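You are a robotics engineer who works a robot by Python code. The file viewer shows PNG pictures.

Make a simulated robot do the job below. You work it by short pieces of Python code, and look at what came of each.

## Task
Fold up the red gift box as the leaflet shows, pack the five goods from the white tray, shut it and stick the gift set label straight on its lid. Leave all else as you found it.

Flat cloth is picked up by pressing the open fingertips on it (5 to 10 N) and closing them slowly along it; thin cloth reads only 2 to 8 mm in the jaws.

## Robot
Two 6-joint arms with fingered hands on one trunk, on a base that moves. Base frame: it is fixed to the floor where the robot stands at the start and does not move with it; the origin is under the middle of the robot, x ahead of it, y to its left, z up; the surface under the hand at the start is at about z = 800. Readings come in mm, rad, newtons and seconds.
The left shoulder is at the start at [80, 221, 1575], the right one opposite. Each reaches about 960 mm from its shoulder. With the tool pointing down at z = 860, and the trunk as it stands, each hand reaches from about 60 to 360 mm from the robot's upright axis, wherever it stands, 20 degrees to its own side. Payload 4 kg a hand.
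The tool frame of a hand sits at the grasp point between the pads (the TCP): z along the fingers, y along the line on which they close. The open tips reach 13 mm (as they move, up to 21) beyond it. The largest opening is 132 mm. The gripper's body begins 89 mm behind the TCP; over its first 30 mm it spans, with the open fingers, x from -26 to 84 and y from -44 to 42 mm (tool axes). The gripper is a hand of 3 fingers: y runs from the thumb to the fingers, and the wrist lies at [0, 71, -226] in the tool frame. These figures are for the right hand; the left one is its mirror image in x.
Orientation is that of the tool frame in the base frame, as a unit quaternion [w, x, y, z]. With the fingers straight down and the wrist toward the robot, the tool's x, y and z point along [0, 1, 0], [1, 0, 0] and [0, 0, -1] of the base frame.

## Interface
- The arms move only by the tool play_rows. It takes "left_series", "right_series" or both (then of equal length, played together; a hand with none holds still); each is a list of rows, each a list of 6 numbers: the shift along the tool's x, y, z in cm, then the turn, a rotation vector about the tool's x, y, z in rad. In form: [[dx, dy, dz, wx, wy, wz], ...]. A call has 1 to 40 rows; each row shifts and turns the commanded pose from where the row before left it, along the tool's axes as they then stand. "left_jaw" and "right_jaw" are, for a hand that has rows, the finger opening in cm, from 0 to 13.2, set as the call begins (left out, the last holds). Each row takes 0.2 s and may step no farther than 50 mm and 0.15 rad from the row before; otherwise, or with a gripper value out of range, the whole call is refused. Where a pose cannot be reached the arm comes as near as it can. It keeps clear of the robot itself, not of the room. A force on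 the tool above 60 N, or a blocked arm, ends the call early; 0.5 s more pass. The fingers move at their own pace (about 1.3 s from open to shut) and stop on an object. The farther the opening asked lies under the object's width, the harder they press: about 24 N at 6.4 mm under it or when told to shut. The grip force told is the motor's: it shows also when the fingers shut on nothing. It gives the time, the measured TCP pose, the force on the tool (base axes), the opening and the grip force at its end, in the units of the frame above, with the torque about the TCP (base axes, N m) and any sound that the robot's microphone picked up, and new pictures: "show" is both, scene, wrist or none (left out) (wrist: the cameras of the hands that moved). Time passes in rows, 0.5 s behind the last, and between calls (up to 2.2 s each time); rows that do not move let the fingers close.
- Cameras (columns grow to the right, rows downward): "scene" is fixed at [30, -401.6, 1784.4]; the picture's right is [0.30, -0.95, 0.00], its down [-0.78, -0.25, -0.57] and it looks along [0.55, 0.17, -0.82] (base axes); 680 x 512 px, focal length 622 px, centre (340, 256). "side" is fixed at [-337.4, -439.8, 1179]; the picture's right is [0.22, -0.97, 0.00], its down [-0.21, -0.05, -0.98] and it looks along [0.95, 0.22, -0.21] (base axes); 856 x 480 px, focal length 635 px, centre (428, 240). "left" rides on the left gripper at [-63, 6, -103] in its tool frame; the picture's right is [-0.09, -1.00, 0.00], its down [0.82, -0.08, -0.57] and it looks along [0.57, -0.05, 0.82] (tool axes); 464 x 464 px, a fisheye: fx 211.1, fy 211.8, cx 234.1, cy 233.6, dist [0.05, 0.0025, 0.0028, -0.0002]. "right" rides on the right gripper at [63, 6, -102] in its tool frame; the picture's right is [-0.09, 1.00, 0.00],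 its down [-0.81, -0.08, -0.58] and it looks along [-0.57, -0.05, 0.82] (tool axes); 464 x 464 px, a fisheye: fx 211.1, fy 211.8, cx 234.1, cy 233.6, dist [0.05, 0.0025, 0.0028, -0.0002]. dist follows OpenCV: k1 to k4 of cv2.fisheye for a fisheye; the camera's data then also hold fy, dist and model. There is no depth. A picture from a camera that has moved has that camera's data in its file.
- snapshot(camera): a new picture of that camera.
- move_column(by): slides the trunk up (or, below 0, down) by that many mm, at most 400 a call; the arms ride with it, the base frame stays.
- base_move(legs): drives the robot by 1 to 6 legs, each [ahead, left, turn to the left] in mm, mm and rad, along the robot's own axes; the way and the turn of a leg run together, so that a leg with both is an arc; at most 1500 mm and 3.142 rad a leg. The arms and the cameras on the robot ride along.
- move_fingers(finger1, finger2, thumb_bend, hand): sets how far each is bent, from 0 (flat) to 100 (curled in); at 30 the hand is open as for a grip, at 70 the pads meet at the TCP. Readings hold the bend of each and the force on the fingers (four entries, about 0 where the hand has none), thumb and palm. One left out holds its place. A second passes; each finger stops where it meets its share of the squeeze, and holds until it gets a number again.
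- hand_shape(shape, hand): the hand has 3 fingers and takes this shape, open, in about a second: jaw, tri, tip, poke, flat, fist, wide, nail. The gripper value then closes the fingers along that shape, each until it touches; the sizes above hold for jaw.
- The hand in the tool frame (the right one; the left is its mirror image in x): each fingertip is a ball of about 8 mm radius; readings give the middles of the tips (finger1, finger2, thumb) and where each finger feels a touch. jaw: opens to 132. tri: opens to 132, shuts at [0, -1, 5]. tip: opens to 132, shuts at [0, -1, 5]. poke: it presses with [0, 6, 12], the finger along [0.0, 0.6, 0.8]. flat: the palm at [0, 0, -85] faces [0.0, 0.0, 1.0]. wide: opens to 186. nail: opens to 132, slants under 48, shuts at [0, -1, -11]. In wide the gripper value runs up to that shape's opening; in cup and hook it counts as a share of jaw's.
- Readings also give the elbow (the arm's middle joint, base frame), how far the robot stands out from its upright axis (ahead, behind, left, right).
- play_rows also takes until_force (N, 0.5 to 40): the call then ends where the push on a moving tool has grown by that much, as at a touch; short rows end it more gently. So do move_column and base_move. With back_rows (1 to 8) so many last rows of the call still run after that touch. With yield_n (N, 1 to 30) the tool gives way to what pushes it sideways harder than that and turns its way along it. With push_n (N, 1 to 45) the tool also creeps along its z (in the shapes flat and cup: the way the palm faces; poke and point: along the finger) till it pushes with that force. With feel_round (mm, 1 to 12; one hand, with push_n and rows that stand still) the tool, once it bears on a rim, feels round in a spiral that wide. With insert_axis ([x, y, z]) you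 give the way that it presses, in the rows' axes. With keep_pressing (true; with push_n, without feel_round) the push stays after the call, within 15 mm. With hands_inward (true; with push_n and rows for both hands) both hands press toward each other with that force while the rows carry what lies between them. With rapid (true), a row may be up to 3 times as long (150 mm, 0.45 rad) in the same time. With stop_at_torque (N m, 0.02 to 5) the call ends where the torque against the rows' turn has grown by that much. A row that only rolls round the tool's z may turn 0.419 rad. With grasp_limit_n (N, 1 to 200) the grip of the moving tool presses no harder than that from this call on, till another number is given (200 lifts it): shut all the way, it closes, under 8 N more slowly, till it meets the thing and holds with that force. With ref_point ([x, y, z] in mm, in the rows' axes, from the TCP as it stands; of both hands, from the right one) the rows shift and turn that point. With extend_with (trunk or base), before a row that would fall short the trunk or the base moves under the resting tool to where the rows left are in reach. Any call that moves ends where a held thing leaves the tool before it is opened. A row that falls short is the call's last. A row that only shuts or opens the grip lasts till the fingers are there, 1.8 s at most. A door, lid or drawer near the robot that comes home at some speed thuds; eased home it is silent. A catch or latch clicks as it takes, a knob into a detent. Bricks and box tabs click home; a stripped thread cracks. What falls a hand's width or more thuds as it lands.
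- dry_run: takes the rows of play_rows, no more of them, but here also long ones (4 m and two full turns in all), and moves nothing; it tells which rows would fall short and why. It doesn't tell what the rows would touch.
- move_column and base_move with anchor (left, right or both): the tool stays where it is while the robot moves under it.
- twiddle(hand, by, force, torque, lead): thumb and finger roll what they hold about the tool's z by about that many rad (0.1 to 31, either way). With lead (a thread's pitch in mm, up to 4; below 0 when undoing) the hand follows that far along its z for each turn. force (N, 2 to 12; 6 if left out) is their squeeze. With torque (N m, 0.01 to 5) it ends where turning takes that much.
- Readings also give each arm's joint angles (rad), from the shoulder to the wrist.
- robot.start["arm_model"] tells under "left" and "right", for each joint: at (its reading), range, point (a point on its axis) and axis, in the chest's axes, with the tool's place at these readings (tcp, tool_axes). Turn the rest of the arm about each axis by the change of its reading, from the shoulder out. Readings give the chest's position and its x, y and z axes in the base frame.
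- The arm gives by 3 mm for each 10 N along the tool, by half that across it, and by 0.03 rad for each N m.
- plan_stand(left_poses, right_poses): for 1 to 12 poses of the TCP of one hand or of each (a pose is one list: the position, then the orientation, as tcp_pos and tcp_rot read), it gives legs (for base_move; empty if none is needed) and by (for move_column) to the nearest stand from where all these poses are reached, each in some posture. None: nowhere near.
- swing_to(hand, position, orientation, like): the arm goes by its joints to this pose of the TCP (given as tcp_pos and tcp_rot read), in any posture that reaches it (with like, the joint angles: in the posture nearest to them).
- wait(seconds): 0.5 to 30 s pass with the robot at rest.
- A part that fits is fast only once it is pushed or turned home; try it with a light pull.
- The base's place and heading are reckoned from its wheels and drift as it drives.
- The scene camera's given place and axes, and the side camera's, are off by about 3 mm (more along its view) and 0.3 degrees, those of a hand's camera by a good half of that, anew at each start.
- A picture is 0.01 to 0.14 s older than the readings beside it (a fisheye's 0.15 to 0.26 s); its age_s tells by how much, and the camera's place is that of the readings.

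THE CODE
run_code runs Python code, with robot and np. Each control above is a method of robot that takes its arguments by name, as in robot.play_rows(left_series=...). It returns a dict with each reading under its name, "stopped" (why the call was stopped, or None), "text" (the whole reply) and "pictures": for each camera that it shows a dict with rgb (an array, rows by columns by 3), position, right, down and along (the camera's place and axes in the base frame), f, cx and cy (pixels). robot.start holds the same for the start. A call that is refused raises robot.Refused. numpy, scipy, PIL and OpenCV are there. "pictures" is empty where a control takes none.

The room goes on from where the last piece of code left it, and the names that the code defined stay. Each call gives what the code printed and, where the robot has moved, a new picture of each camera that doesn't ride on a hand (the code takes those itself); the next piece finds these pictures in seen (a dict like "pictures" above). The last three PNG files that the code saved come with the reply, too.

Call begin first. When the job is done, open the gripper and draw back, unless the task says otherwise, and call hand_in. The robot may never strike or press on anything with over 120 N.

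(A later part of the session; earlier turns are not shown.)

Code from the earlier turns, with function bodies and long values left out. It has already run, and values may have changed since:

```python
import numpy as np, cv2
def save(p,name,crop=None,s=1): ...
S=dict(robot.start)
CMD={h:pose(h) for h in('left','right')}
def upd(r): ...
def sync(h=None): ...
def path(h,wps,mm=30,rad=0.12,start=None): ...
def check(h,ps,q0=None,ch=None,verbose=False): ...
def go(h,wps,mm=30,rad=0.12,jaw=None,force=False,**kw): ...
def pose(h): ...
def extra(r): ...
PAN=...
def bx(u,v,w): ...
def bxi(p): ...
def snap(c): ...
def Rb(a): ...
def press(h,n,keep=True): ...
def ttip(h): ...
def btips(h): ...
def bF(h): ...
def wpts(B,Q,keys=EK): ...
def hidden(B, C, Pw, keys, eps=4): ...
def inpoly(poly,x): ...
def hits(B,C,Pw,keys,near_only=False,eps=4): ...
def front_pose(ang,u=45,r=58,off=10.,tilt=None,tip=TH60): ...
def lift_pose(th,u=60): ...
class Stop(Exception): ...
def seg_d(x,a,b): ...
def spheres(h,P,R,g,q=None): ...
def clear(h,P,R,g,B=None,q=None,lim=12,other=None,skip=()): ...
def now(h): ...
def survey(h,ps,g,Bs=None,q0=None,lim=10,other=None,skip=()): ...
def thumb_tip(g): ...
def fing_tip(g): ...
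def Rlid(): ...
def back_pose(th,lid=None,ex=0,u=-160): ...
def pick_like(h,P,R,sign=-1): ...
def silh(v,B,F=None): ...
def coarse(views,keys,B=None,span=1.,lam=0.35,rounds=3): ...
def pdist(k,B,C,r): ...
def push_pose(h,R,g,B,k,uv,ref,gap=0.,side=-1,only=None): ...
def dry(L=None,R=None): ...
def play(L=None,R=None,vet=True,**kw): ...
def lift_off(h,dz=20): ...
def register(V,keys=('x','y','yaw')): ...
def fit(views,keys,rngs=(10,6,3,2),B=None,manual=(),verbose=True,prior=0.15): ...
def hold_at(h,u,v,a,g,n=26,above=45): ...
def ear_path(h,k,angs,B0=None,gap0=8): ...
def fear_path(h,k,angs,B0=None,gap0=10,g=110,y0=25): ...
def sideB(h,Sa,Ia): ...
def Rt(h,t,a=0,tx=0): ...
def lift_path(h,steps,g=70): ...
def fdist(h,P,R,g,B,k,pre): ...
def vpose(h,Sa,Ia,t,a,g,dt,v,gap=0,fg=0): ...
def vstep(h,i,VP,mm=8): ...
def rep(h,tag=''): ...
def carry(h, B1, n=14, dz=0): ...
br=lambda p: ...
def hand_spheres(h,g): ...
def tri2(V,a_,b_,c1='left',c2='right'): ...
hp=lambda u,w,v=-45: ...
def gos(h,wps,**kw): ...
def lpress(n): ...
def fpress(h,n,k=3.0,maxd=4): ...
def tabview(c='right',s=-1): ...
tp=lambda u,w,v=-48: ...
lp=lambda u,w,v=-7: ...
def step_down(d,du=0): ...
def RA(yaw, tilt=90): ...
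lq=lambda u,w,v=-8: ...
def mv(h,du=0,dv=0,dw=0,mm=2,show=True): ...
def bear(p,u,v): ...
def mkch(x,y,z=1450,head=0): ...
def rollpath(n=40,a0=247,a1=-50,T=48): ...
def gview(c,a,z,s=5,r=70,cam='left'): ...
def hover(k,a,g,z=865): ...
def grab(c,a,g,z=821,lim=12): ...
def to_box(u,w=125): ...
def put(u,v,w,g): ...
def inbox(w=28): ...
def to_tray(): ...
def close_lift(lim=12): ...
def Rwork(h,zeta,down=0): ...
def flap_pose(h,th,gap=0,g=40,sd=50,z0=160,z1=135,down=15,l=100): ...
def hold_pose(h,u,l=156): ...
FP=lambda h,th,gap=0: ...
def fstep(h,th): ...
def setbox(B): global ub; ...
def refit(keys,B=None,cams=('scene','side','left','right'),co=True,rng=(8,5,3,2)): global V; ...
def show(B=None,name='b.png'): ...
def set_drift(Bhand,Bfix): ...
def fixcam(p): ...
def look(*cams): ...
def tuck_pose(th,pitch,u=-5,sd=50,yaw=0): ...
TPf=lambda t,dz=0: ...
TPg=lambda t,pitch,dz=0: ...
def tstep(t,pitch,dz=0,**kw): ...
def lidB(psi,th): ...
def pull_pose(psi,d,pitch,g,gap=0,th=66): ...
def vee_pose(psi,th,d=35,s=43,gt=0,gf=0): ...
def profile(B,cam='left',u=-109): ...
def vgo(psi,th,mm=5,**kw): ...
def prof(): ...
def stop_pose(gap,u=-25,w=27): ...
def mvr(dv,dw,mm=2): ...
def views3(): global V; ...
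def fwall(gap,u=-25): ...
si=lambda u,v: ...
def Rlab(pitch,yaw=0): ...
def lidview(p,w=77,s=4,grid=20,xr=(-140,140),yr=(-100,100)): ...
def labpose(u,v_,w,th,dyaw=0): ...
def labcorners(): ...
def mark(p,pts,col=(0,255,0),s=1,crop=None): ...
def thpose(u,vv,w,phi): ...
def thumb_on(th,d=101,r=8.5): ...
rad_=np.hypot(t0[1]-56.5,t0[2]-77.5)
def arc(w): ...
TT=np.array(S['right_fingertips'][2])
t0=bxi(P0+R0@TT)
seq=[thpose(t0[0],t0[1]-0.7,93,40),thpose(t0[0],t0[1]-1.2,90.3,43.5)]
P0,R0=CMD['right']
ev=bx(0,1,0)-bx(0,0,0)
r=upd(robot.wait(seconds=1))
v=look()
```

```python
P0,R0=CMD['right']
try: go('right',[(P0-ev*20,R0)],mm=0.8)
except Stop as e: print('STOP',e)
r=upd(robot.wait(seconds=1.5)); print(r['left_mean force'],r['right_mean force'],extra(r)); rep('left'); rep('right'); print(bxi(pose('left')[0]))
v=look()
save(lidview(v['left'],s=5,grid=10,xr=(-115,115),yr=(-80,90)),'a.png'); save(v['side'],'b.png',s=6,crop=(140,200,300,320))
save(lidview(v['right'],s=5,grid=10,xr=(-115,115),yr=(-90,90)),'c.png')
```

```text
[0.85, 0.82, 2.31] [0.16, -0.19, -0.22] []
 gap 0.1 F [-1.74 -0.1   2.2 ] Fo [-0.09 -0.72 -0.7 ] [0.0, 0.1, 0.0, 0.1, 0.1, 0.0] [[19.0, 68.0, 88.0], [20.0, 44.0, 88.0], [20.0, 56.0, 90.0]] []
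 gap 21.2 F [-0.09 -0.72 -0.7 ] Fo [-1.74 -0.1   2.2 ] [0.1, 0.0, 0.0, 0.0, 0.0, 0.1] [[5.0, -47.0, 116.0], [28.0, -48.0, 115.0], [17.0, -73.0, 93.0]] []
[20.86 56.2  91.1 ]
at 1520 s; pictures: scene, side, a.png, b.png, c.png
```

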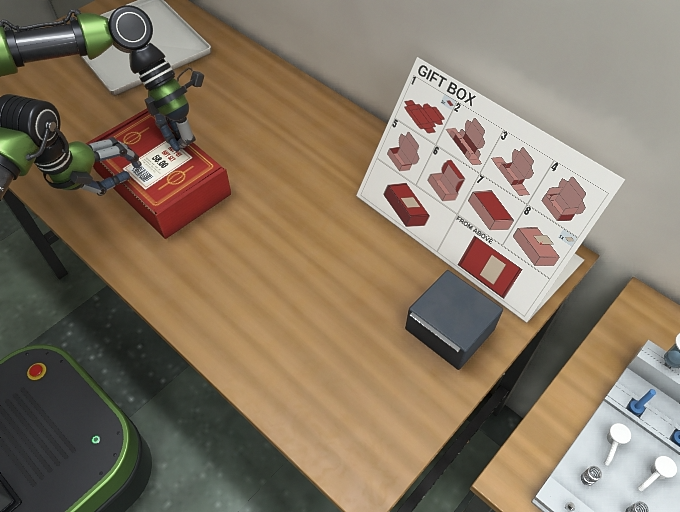

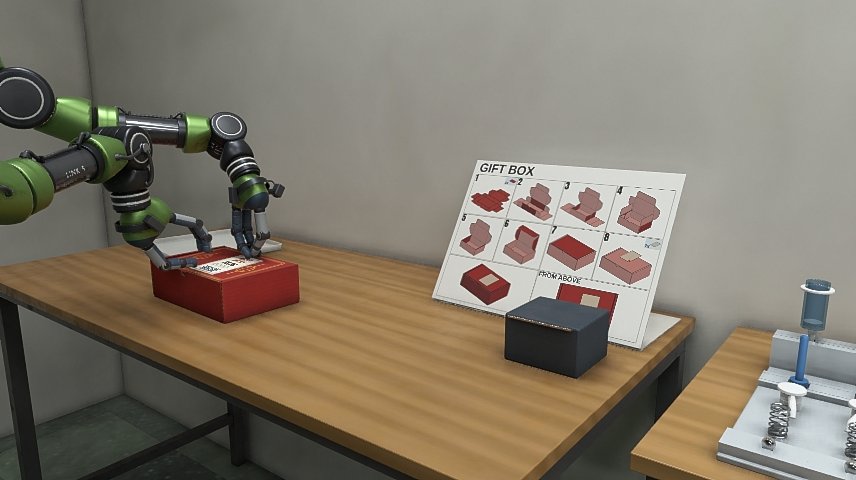

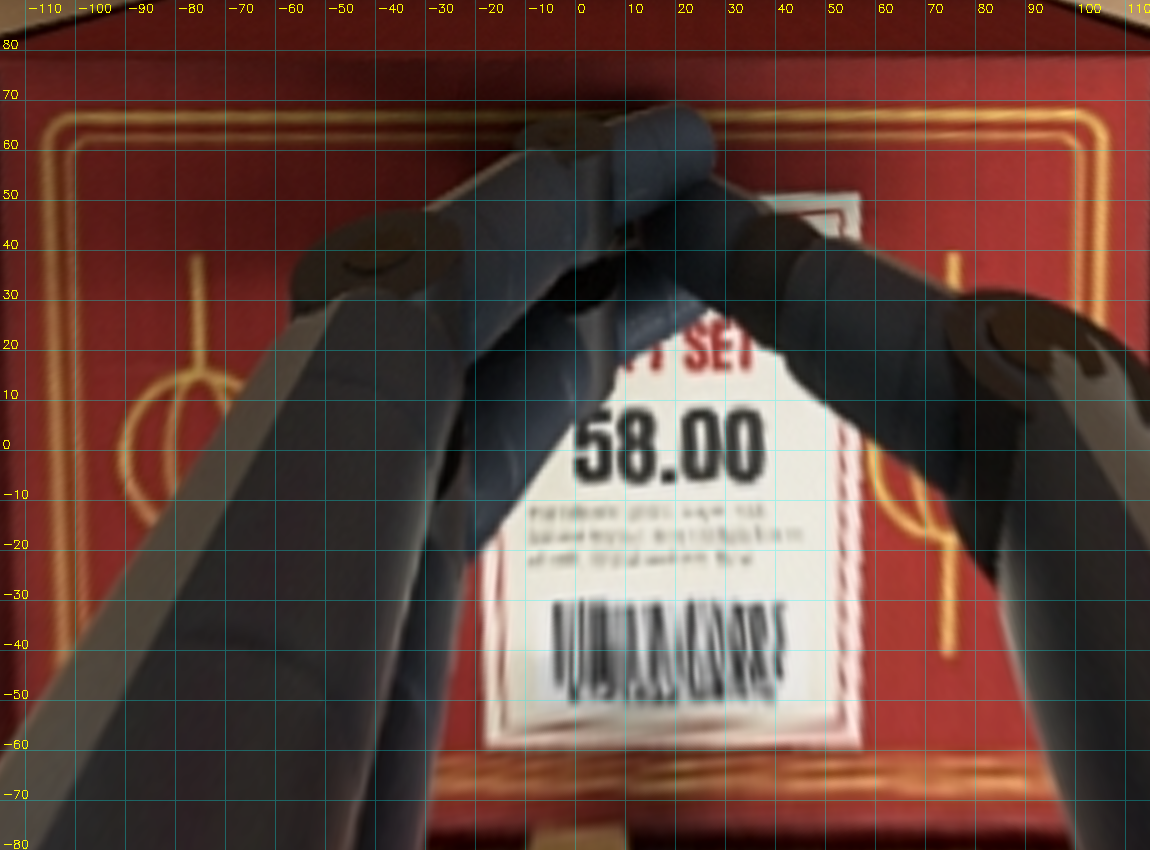

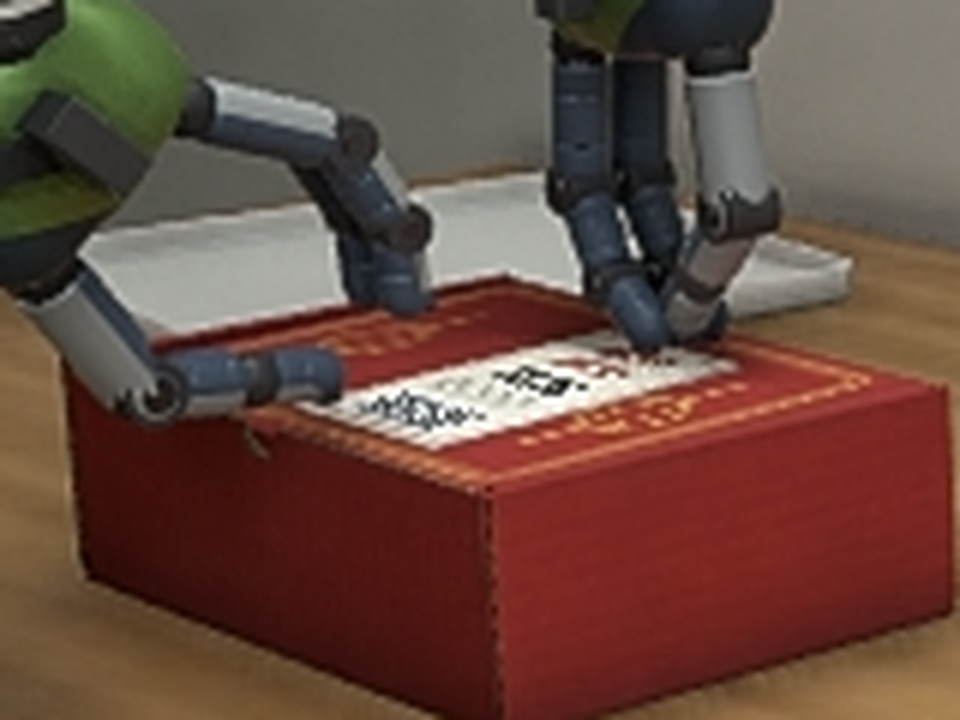

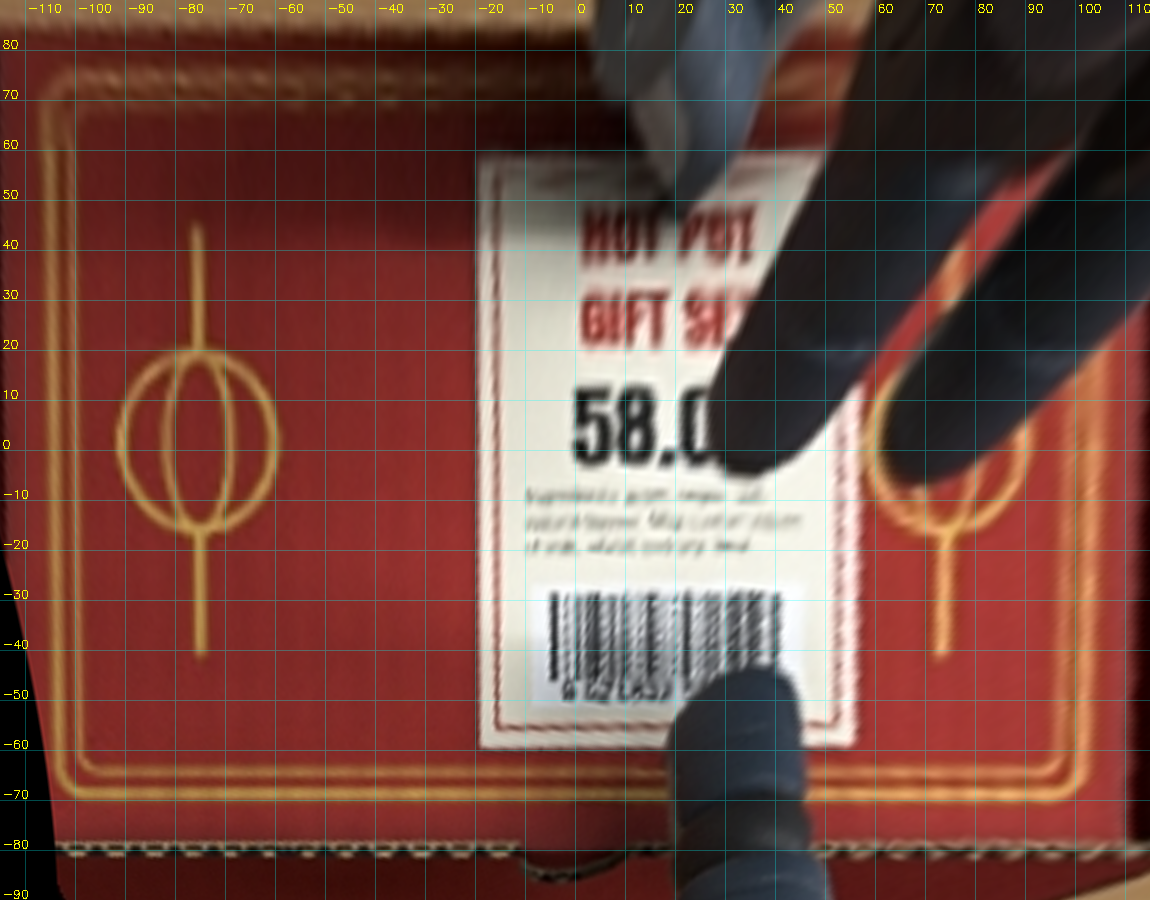

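```python
P0,R0=CMD['right']
try: go('right',[(P0-ev*40+[0,0,15],R0),(bx(70,-150,170),R0)],mm=12)
except Stop as e: print('STOP',e)
sync('left')
r=press('left',8,True); r=upd(robot.wait(seconds=1.5)); print(r['left_mean force'],extra(r)); rep('left'); print(bxi(pose('left')[0]))
lift_off('left',20)
go('left',[(bx(-55,-15,170),Rb(185))],mm=20)
upd(robot.wait(seconds=1))
v=look()
save(lidview(v['left']),'a.png'); save(lidview(v['right']),'b.png'); save(v['side'],'c.png',s=6,crop=(140,220,310,330))
```

```text
[0.33, 2.31, 7.4] []
 gap 0.1 F [-1.87 -0.95  7.  ] Fo [ 0.72 -0.31 -0.1 ] [0.1, 0.0, 0.0, 0.0, 0.1, 0.1] [[19.0, 68.0, 88.0], [20.0, 44.0, 88.0], [20.0, 56.0, 90.0]] []
[20.86 56.2  90.7 ]
at 1530 s; pictures: scene, side, a.png, b.png, c.png
```

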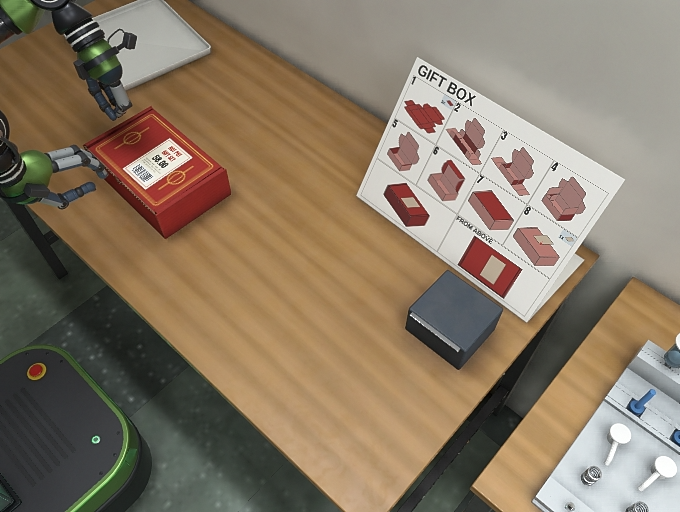

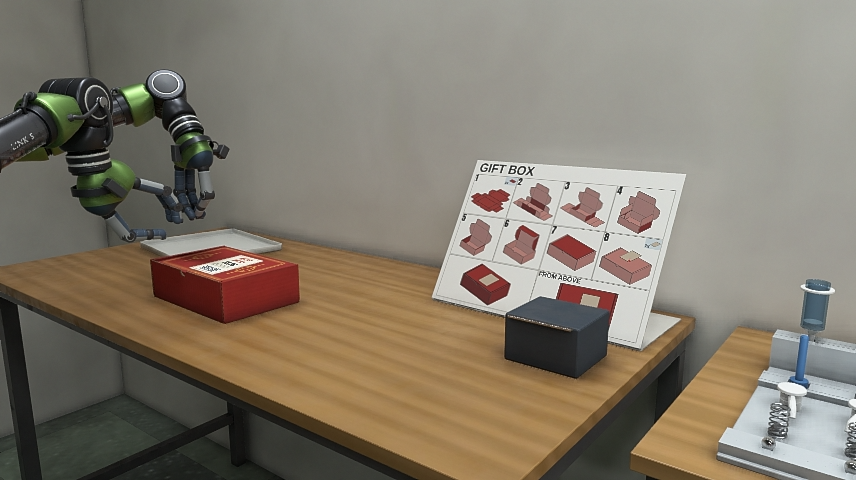

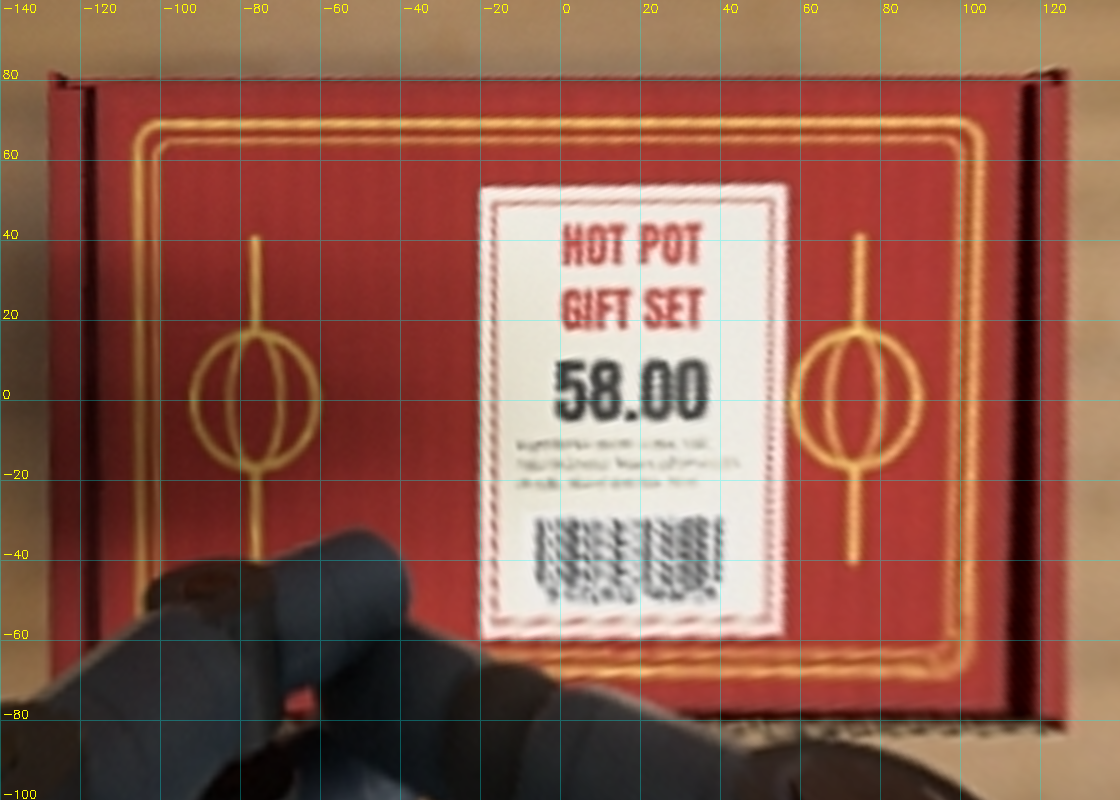

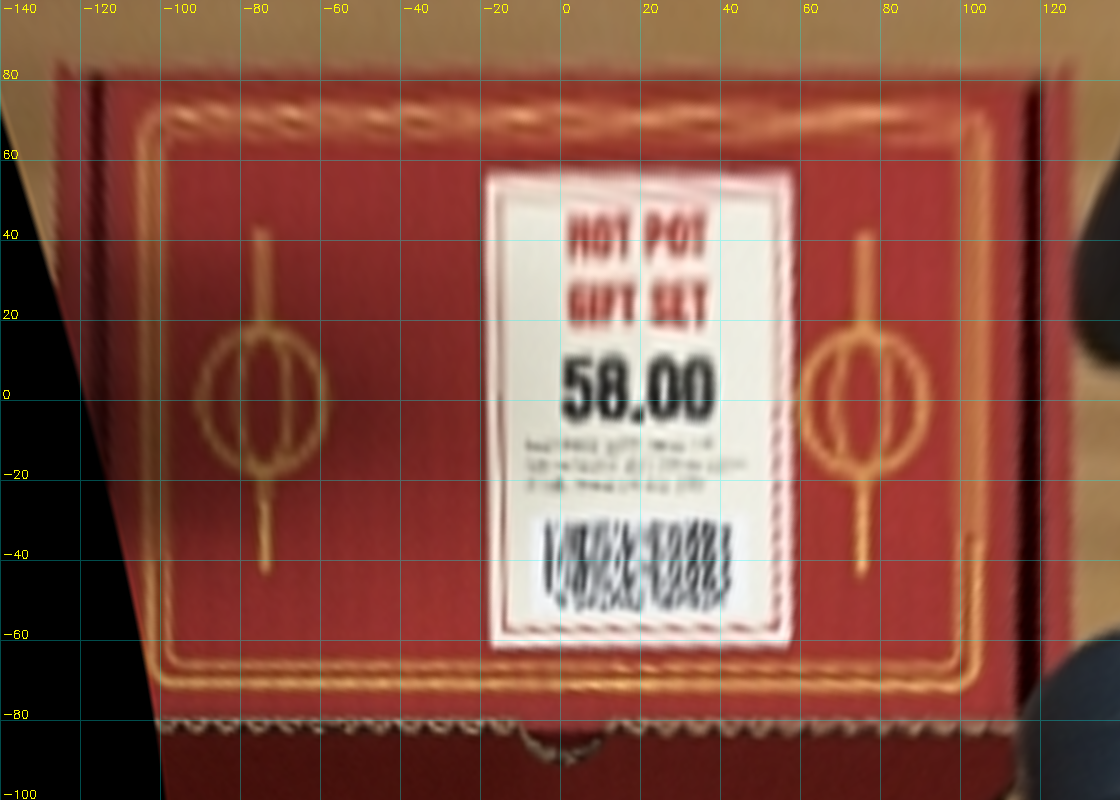

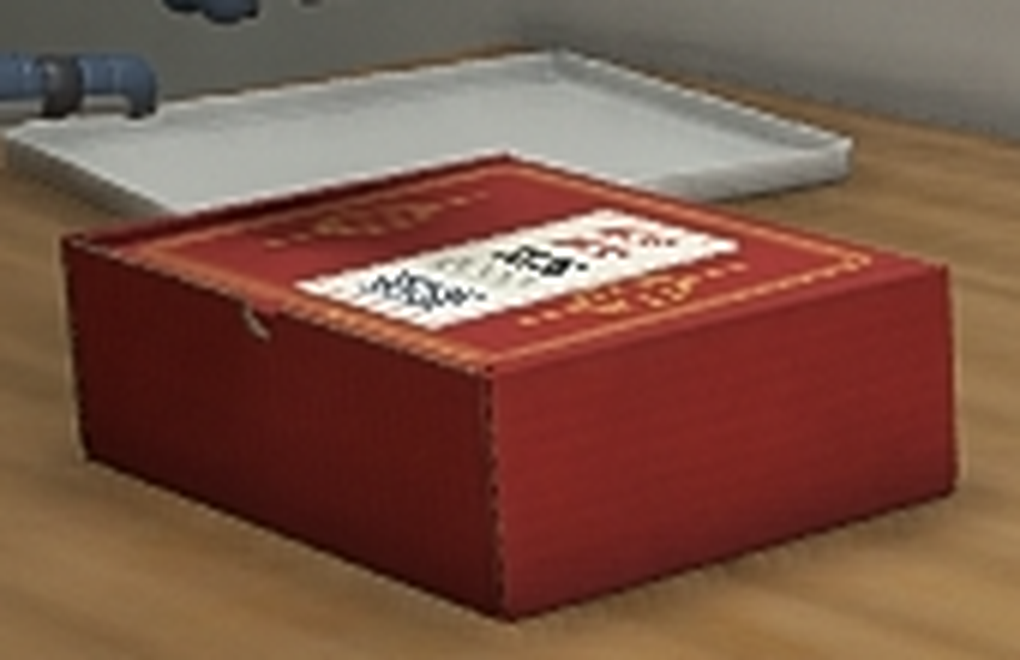

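```python
Rp=(bx(190,-150,190),CMD['right'][1]); ps=path('right',[Rp]); c=check('right',ps); print(c,dry(R=ps)['text'][:60])
oth=spheres('right',*Rp,20,c['q'])
G=[(20.5,-2),(20.5,-38),(-5,-38),(-5,-2),(-5,33),(20.5,30),(46,33),(46,-2),(46,-38)]
survey('left',[(bx(u,vv,100),Rb(180)) for u,vv in G],0,lim=5,other=oth)
print([clear('left',bx(u,vv,90),Rb(180),0,lim=60,other=oth,skip=tuple(PAN)) for u,vv in G])
```

```text
{'err': np.float64(0.0), 'margin': np.float64(0.15), 'jump': np.float64(0.11), 'q': array([ 0.08, -0.38,  0.  ,  2.35,  0.02, -1.85,  0.  ])} every row is in reach
right fingertips at the last pose, as 
0 [ 20.  -2. 100.] e0 m0.64 [-0.4  0.5  1.1  0.7 -1.4  1.9] {}
1 [ 21. -38. 100.] e0 m0.61 [-0.5  0.4  1.3  0.6 -1.4  2. ] {}
2 [ -5. -38. 100.] e0 m0.57 [-0.4  0.3  1.4  0.7 -1.4  1.9] {}
3 [ -5.  -2. 100.] e0 m0.59 [-0.4  0.4  1.2  0.7 -1.4  1.9] {}
4 [ -5.  33. 100.] e0 m0.64 [-0.4  0.6  1.   0.7 -1.4  1.8] {}
5 [ 21.  30. 100.] e0 m0.68 [-0.4  0.6  1.   0.7 -1.3  1.8] {}
6 [ 46.  33. 100.] e0 m0.66 [-0.4  0.6  0.9  0.7 -1.3  1.9] {}
7 [ 46.  -2. 100.] e0 m0.68 [-0.5  0.5  1.1  0.6 -1.3  1.9] {}
8 [ 46. -38. 100.] e0 m0.65 [-0.5  0.4  1.3  0.6 -1.4  2. ] {}
[{}, {}, {}, {}, {}, {}, {}, {}, {}]
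at 1530 s; pictures: scene, side
```

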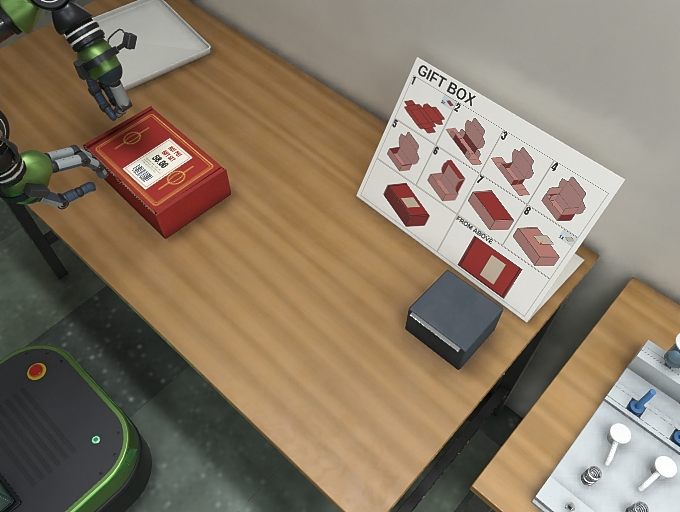

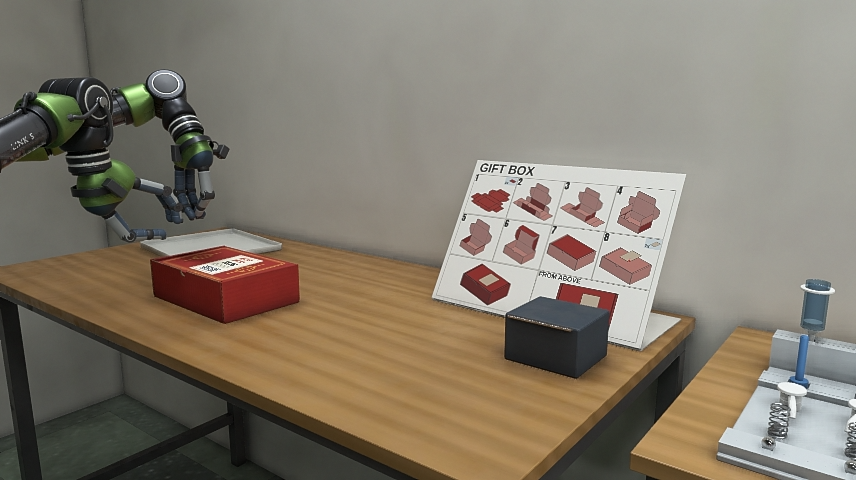

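```python
gos('right',[Rp])
def dab(u,vv,n=8):
    gos('left',[(bx(u,vv,103),Rb(180))],mm=20); gos('left',[(bx(u,vv,93),Rb(180))],mm=4)
    r=press('left',n,True); e=extra(r); r=upd(robot.wait(seconds=1.2))
    print((u,vv),bxi(pose('left')[0]).round(1),r['left_mean force'],e,extra(r))
    lift_off('left',13)
for u,vv in G[:2]: dab(u,vv)
v=look('scene','right'); save(lidview(v['scene']),'a.png')
```

```text
(20.5, -2) [19.4 -3.1 87.5] [-0.3, 3.23, 9.5] [] []
(20.5, -38) [ 21.2 -35.8  86.8] [-0.37, 3.52, 9.25] [] []
at 1544 s; pictures: scene, side, a.png
```

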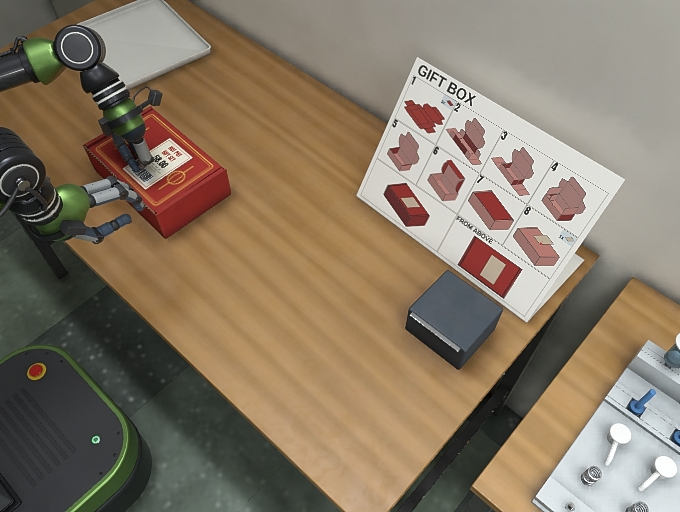

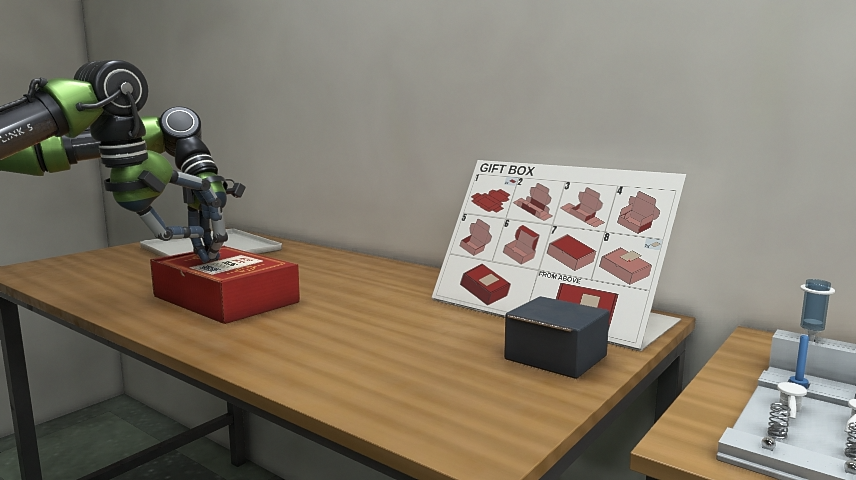

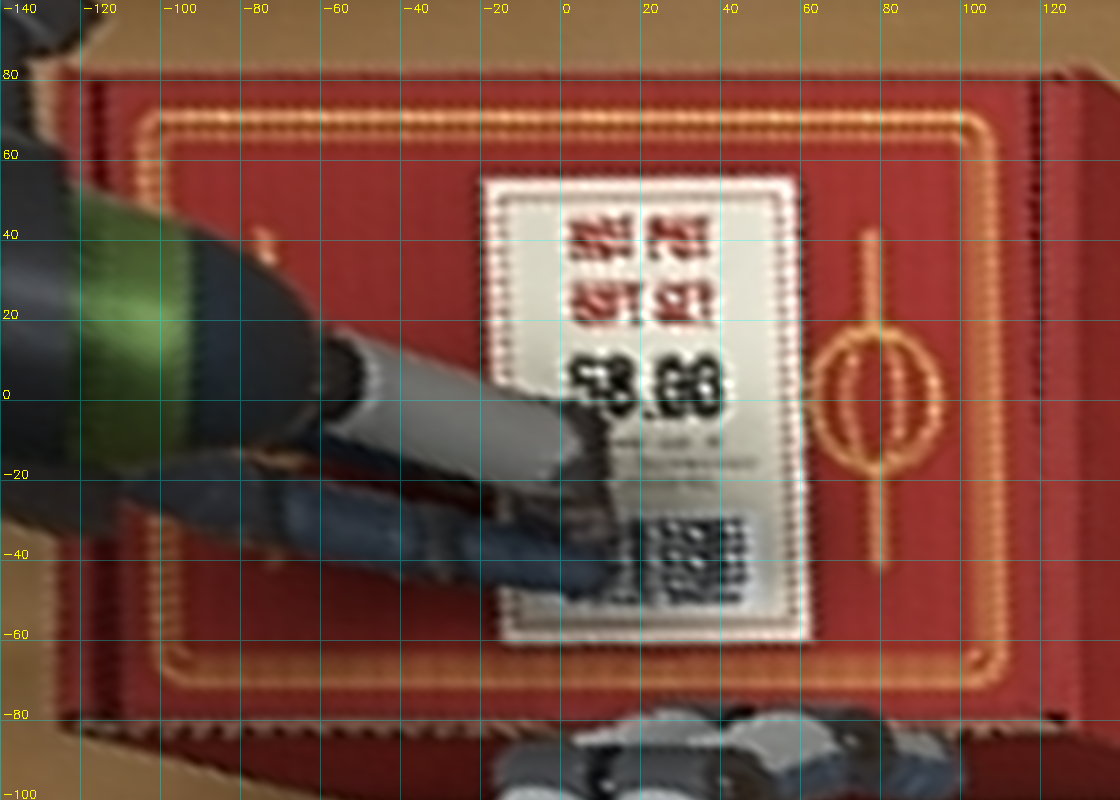

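```python
for u,vv in G[2:]: dab(u,vv)
gos('left',[(bx(20,-20,130),Rb(180)),(bx(-55,-25,175),Rb(185))],mm=20)
upd(robot.wait(seconds=1))
v=look()
save(lidview(v['left']),'a.png'); save(lidview(v['scene']),'b.png'); save(v['side'],'c.png',s=6,crop=(140,220,310,330))
```

```text
(-5, -38) [ -6.  -37.5  86.6] [-0.31, 3.74, 9.74] [] []
(-5, -2) [-4.  -0.7 88.2] [-0.73, 2.84, 8.46] [] []
(-5, 33) [-3.6 33.3 88. ] [-0.79, 3.42, 8.97] [] []
(20.5, 30) [21.5 31.6 87. ] [-2.13, 2.74, 8.29] [] []
(46, 33) [46.2 34.8 88.1] [-0.79, 3.34, 7.87] [] []
(46, -2) [44.7 -1.4 86.9] [-0.65, 3.14, 8.53] [] []
(46, -38) [ 45.9 -37.5  85.3] [0.16, 3.08, 9.59] [] []
at 1587 s; pictures: scene, side, a.png, b.png, c.png
```

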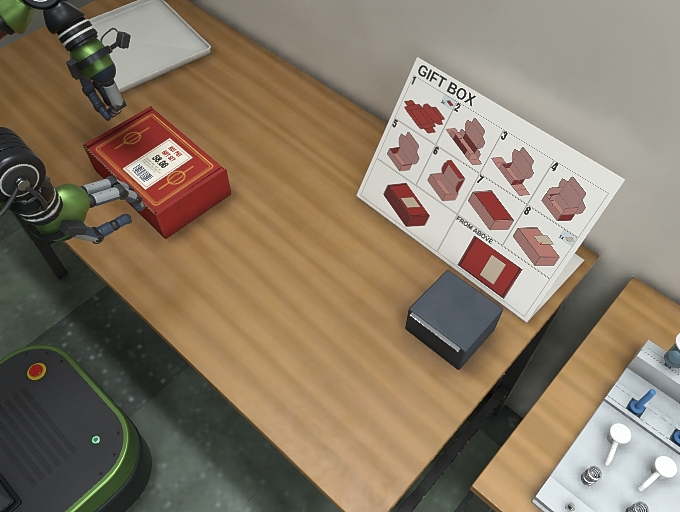

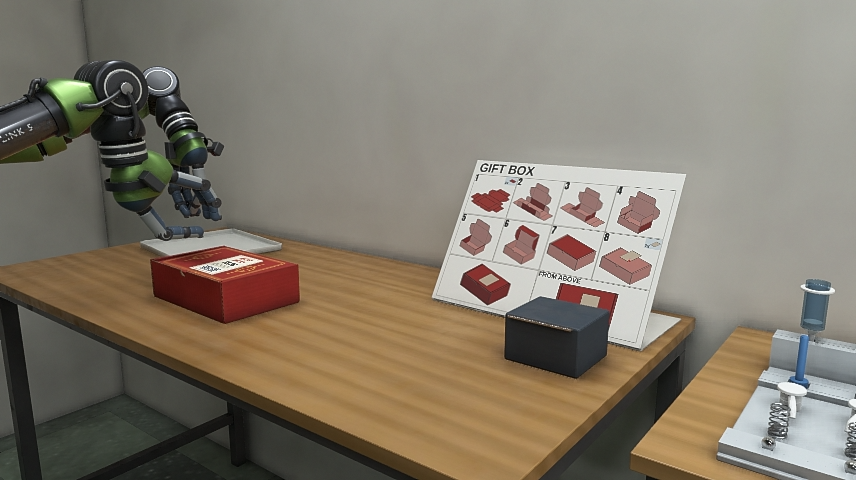

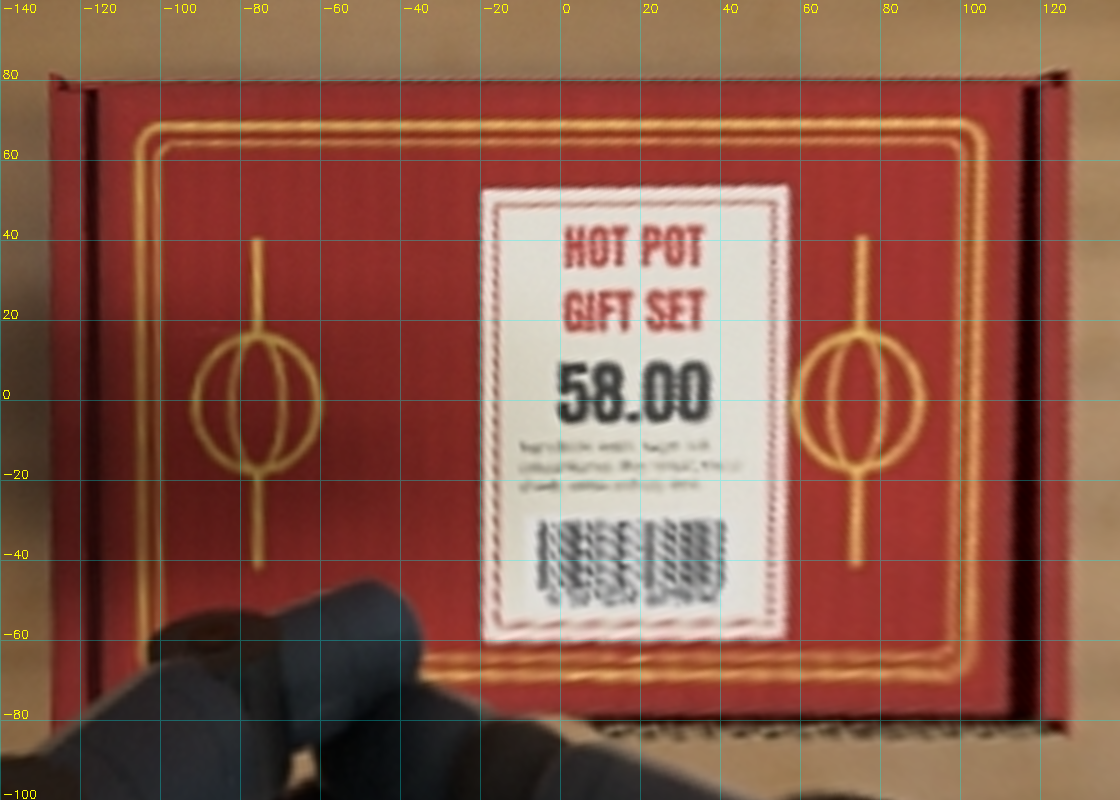

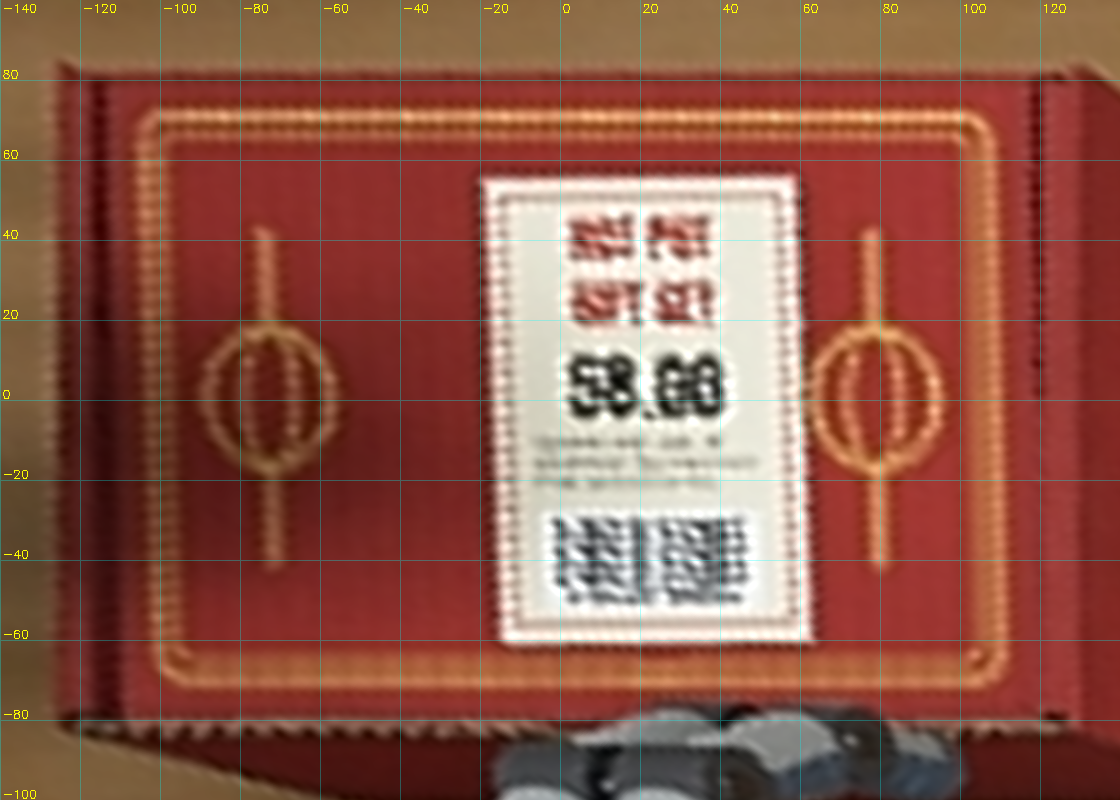

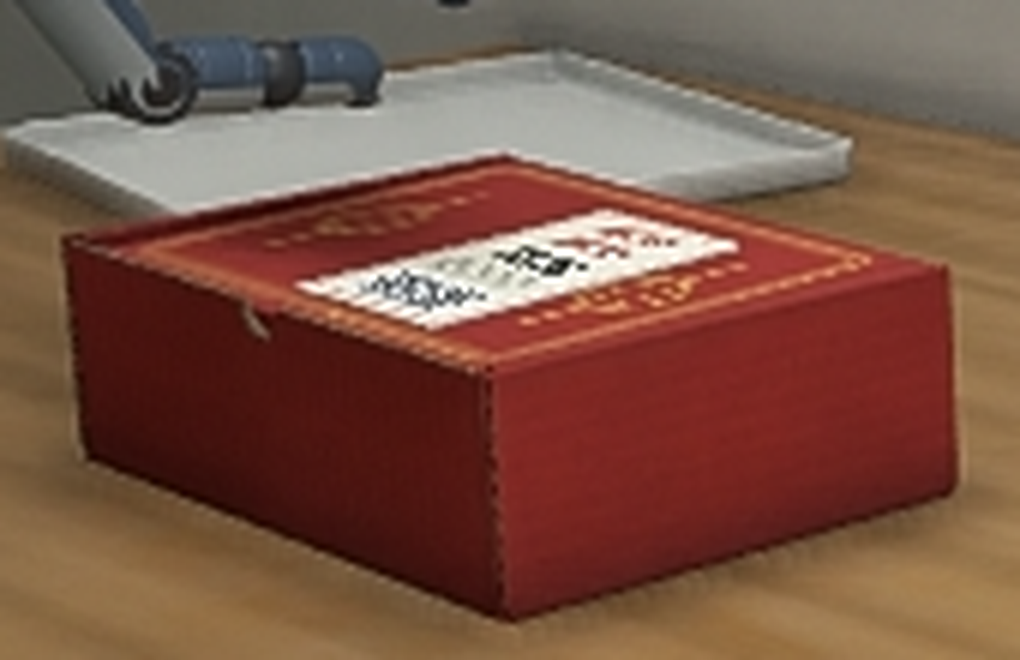

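```python
before=snap('scene')
gos('left',[(bx(20.5,0,120),Rb(180))],mm=20); gos('left',[(bx(20.5,0,93),Rb(180))],mm=6)
r=press('left',3,True); r=upd(robot.wait(seconds=0.7)); print(bxi(pose('left')[0]),r['left_mean force'])
sync('left'); P0,R0=CMD['left']
r=play(L=path('left',[(P0+ev*5,R0)],mm=0.8),push_n=3); print(extra(r)); sync('left'); rep('left'); print(bxi(pose('left')[0]))
lift_off('left',20)
gos('left',[(bx(-55,-25,175),Rb(185))],mm=20); upd(robot.wait(seconds=1))
after=snap('scene'); v=look('left')
a=lidview(fixcam(before),xr=(-40,120),yr=(-90,90)); b=lidview(fixcam(after),xr=(-40,120),yr=(-90,90))
save(np.hstack([a,b]),'a.png'); save(lidview(v['left']),'b.png')
```

```text
[20.34 -0.24 88.4 ] [0.27, 0.44, 2.38]
[]
 gap 0.1 F [-0.18 -0.54  2.7 ] Fo [-0.36 -0.18  0.4 ] [0.0, 0.0, 0.0, 0.0, 0.1, 0.0] [[22.0, 17.0, 86.0], [21.0, -8.0, 85.0], [21.0, 5.0, 88.0]] []
[21.79  5.09 87.8 ]
at 1597 s; pictures: scene, side, a.png, b.png
```

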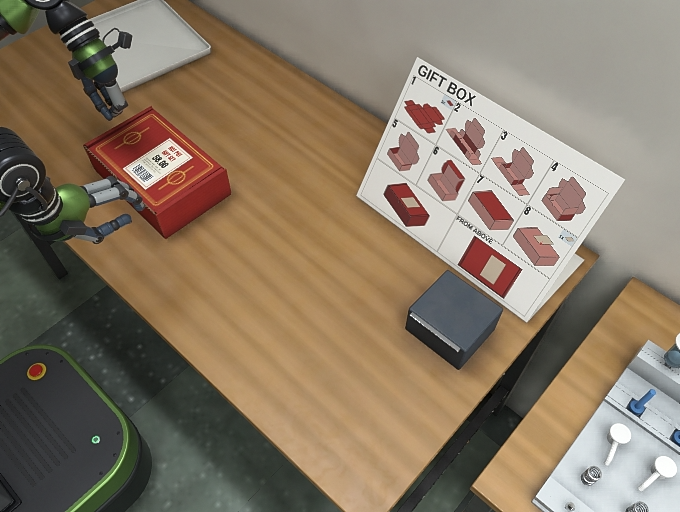

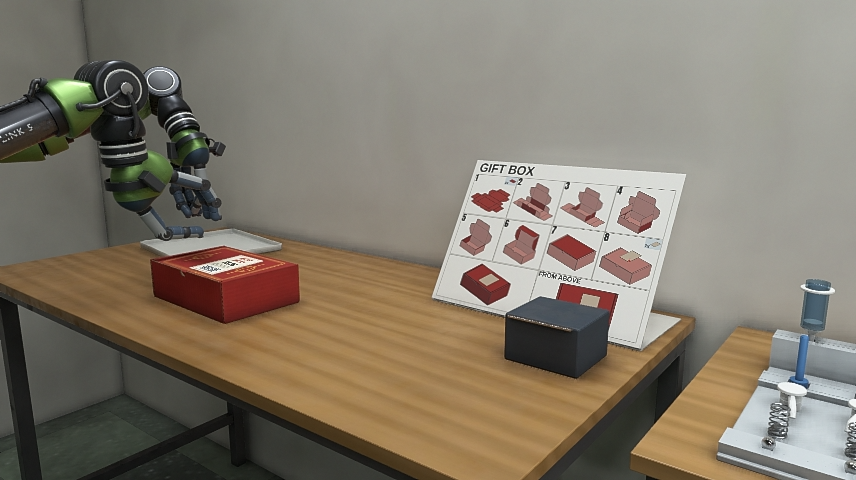

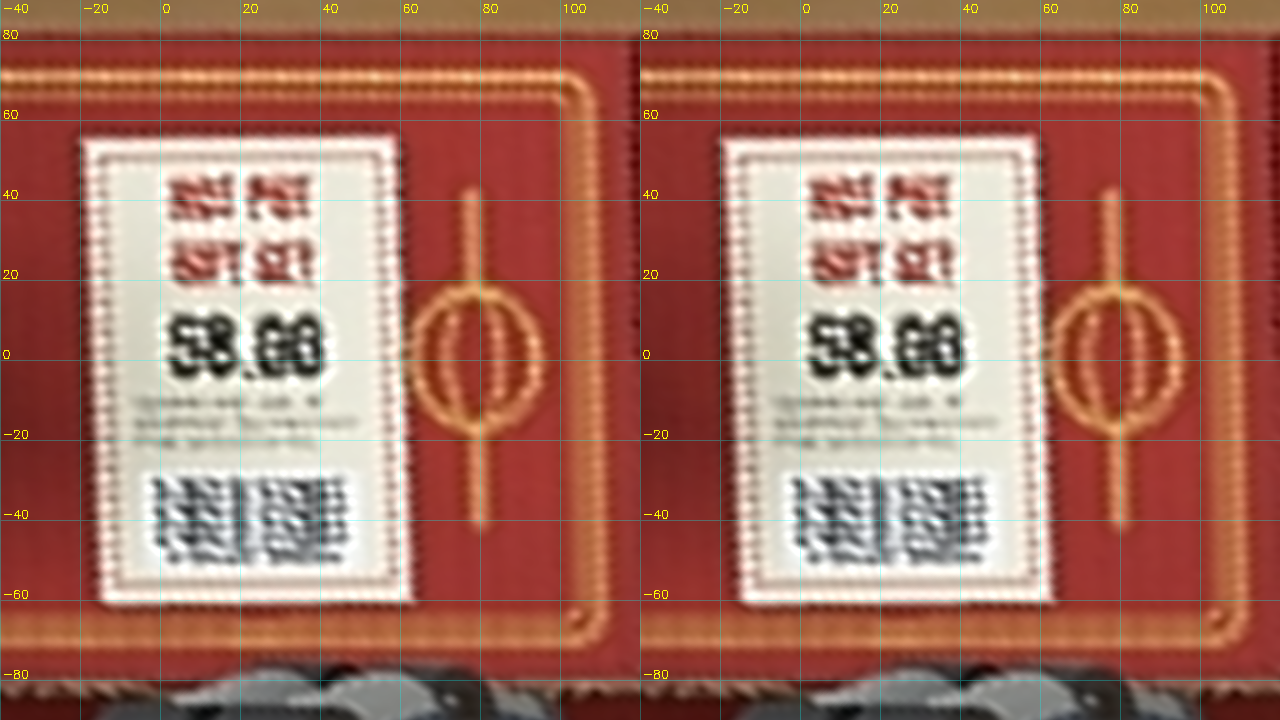

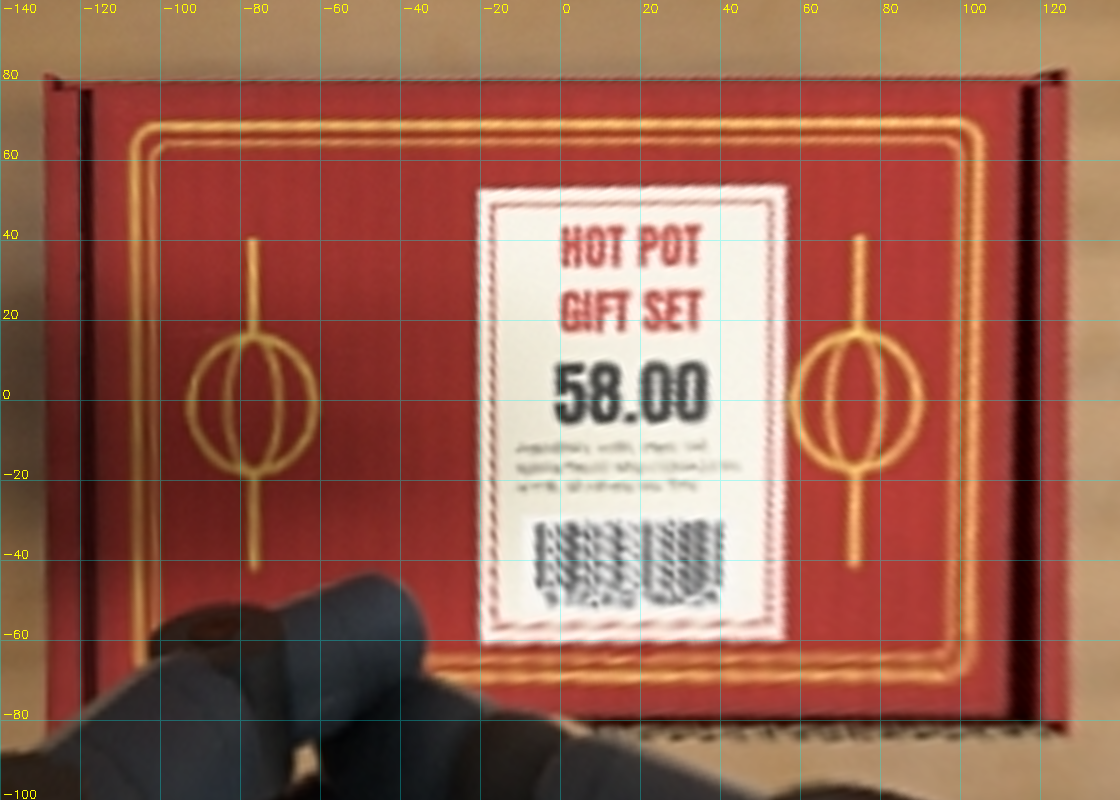

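```python
def stroke(u,n=8):
    gos('left',[(bx(u,-37,105),Rb(180))],mm=20); gos('left',[(bx(u,-37,92),Rb(180))],mm=5)
    press('left',n,True); upd(robot.wait(seconds=0.6)); sync('left'); P0,R0=CMD['left']
    r=play(L=path('left',[(P0+ev*69+[0,0,1.8],R0)],mm=3.5),push_n=n); sync('left'); print(u,extra(r),bxi(pose('left')[0]).round(1),bF('left'))
    lift_off('left',15)
stroke(20.5)
v=look('scene'); save(lidview(v['scene']),'a.png')
```

```text
20.5 [] [21.6 33.1 88.4] [-0.02 -3.94  8.1 ]
at 1607 s; pictures: scene, side, a.png
```

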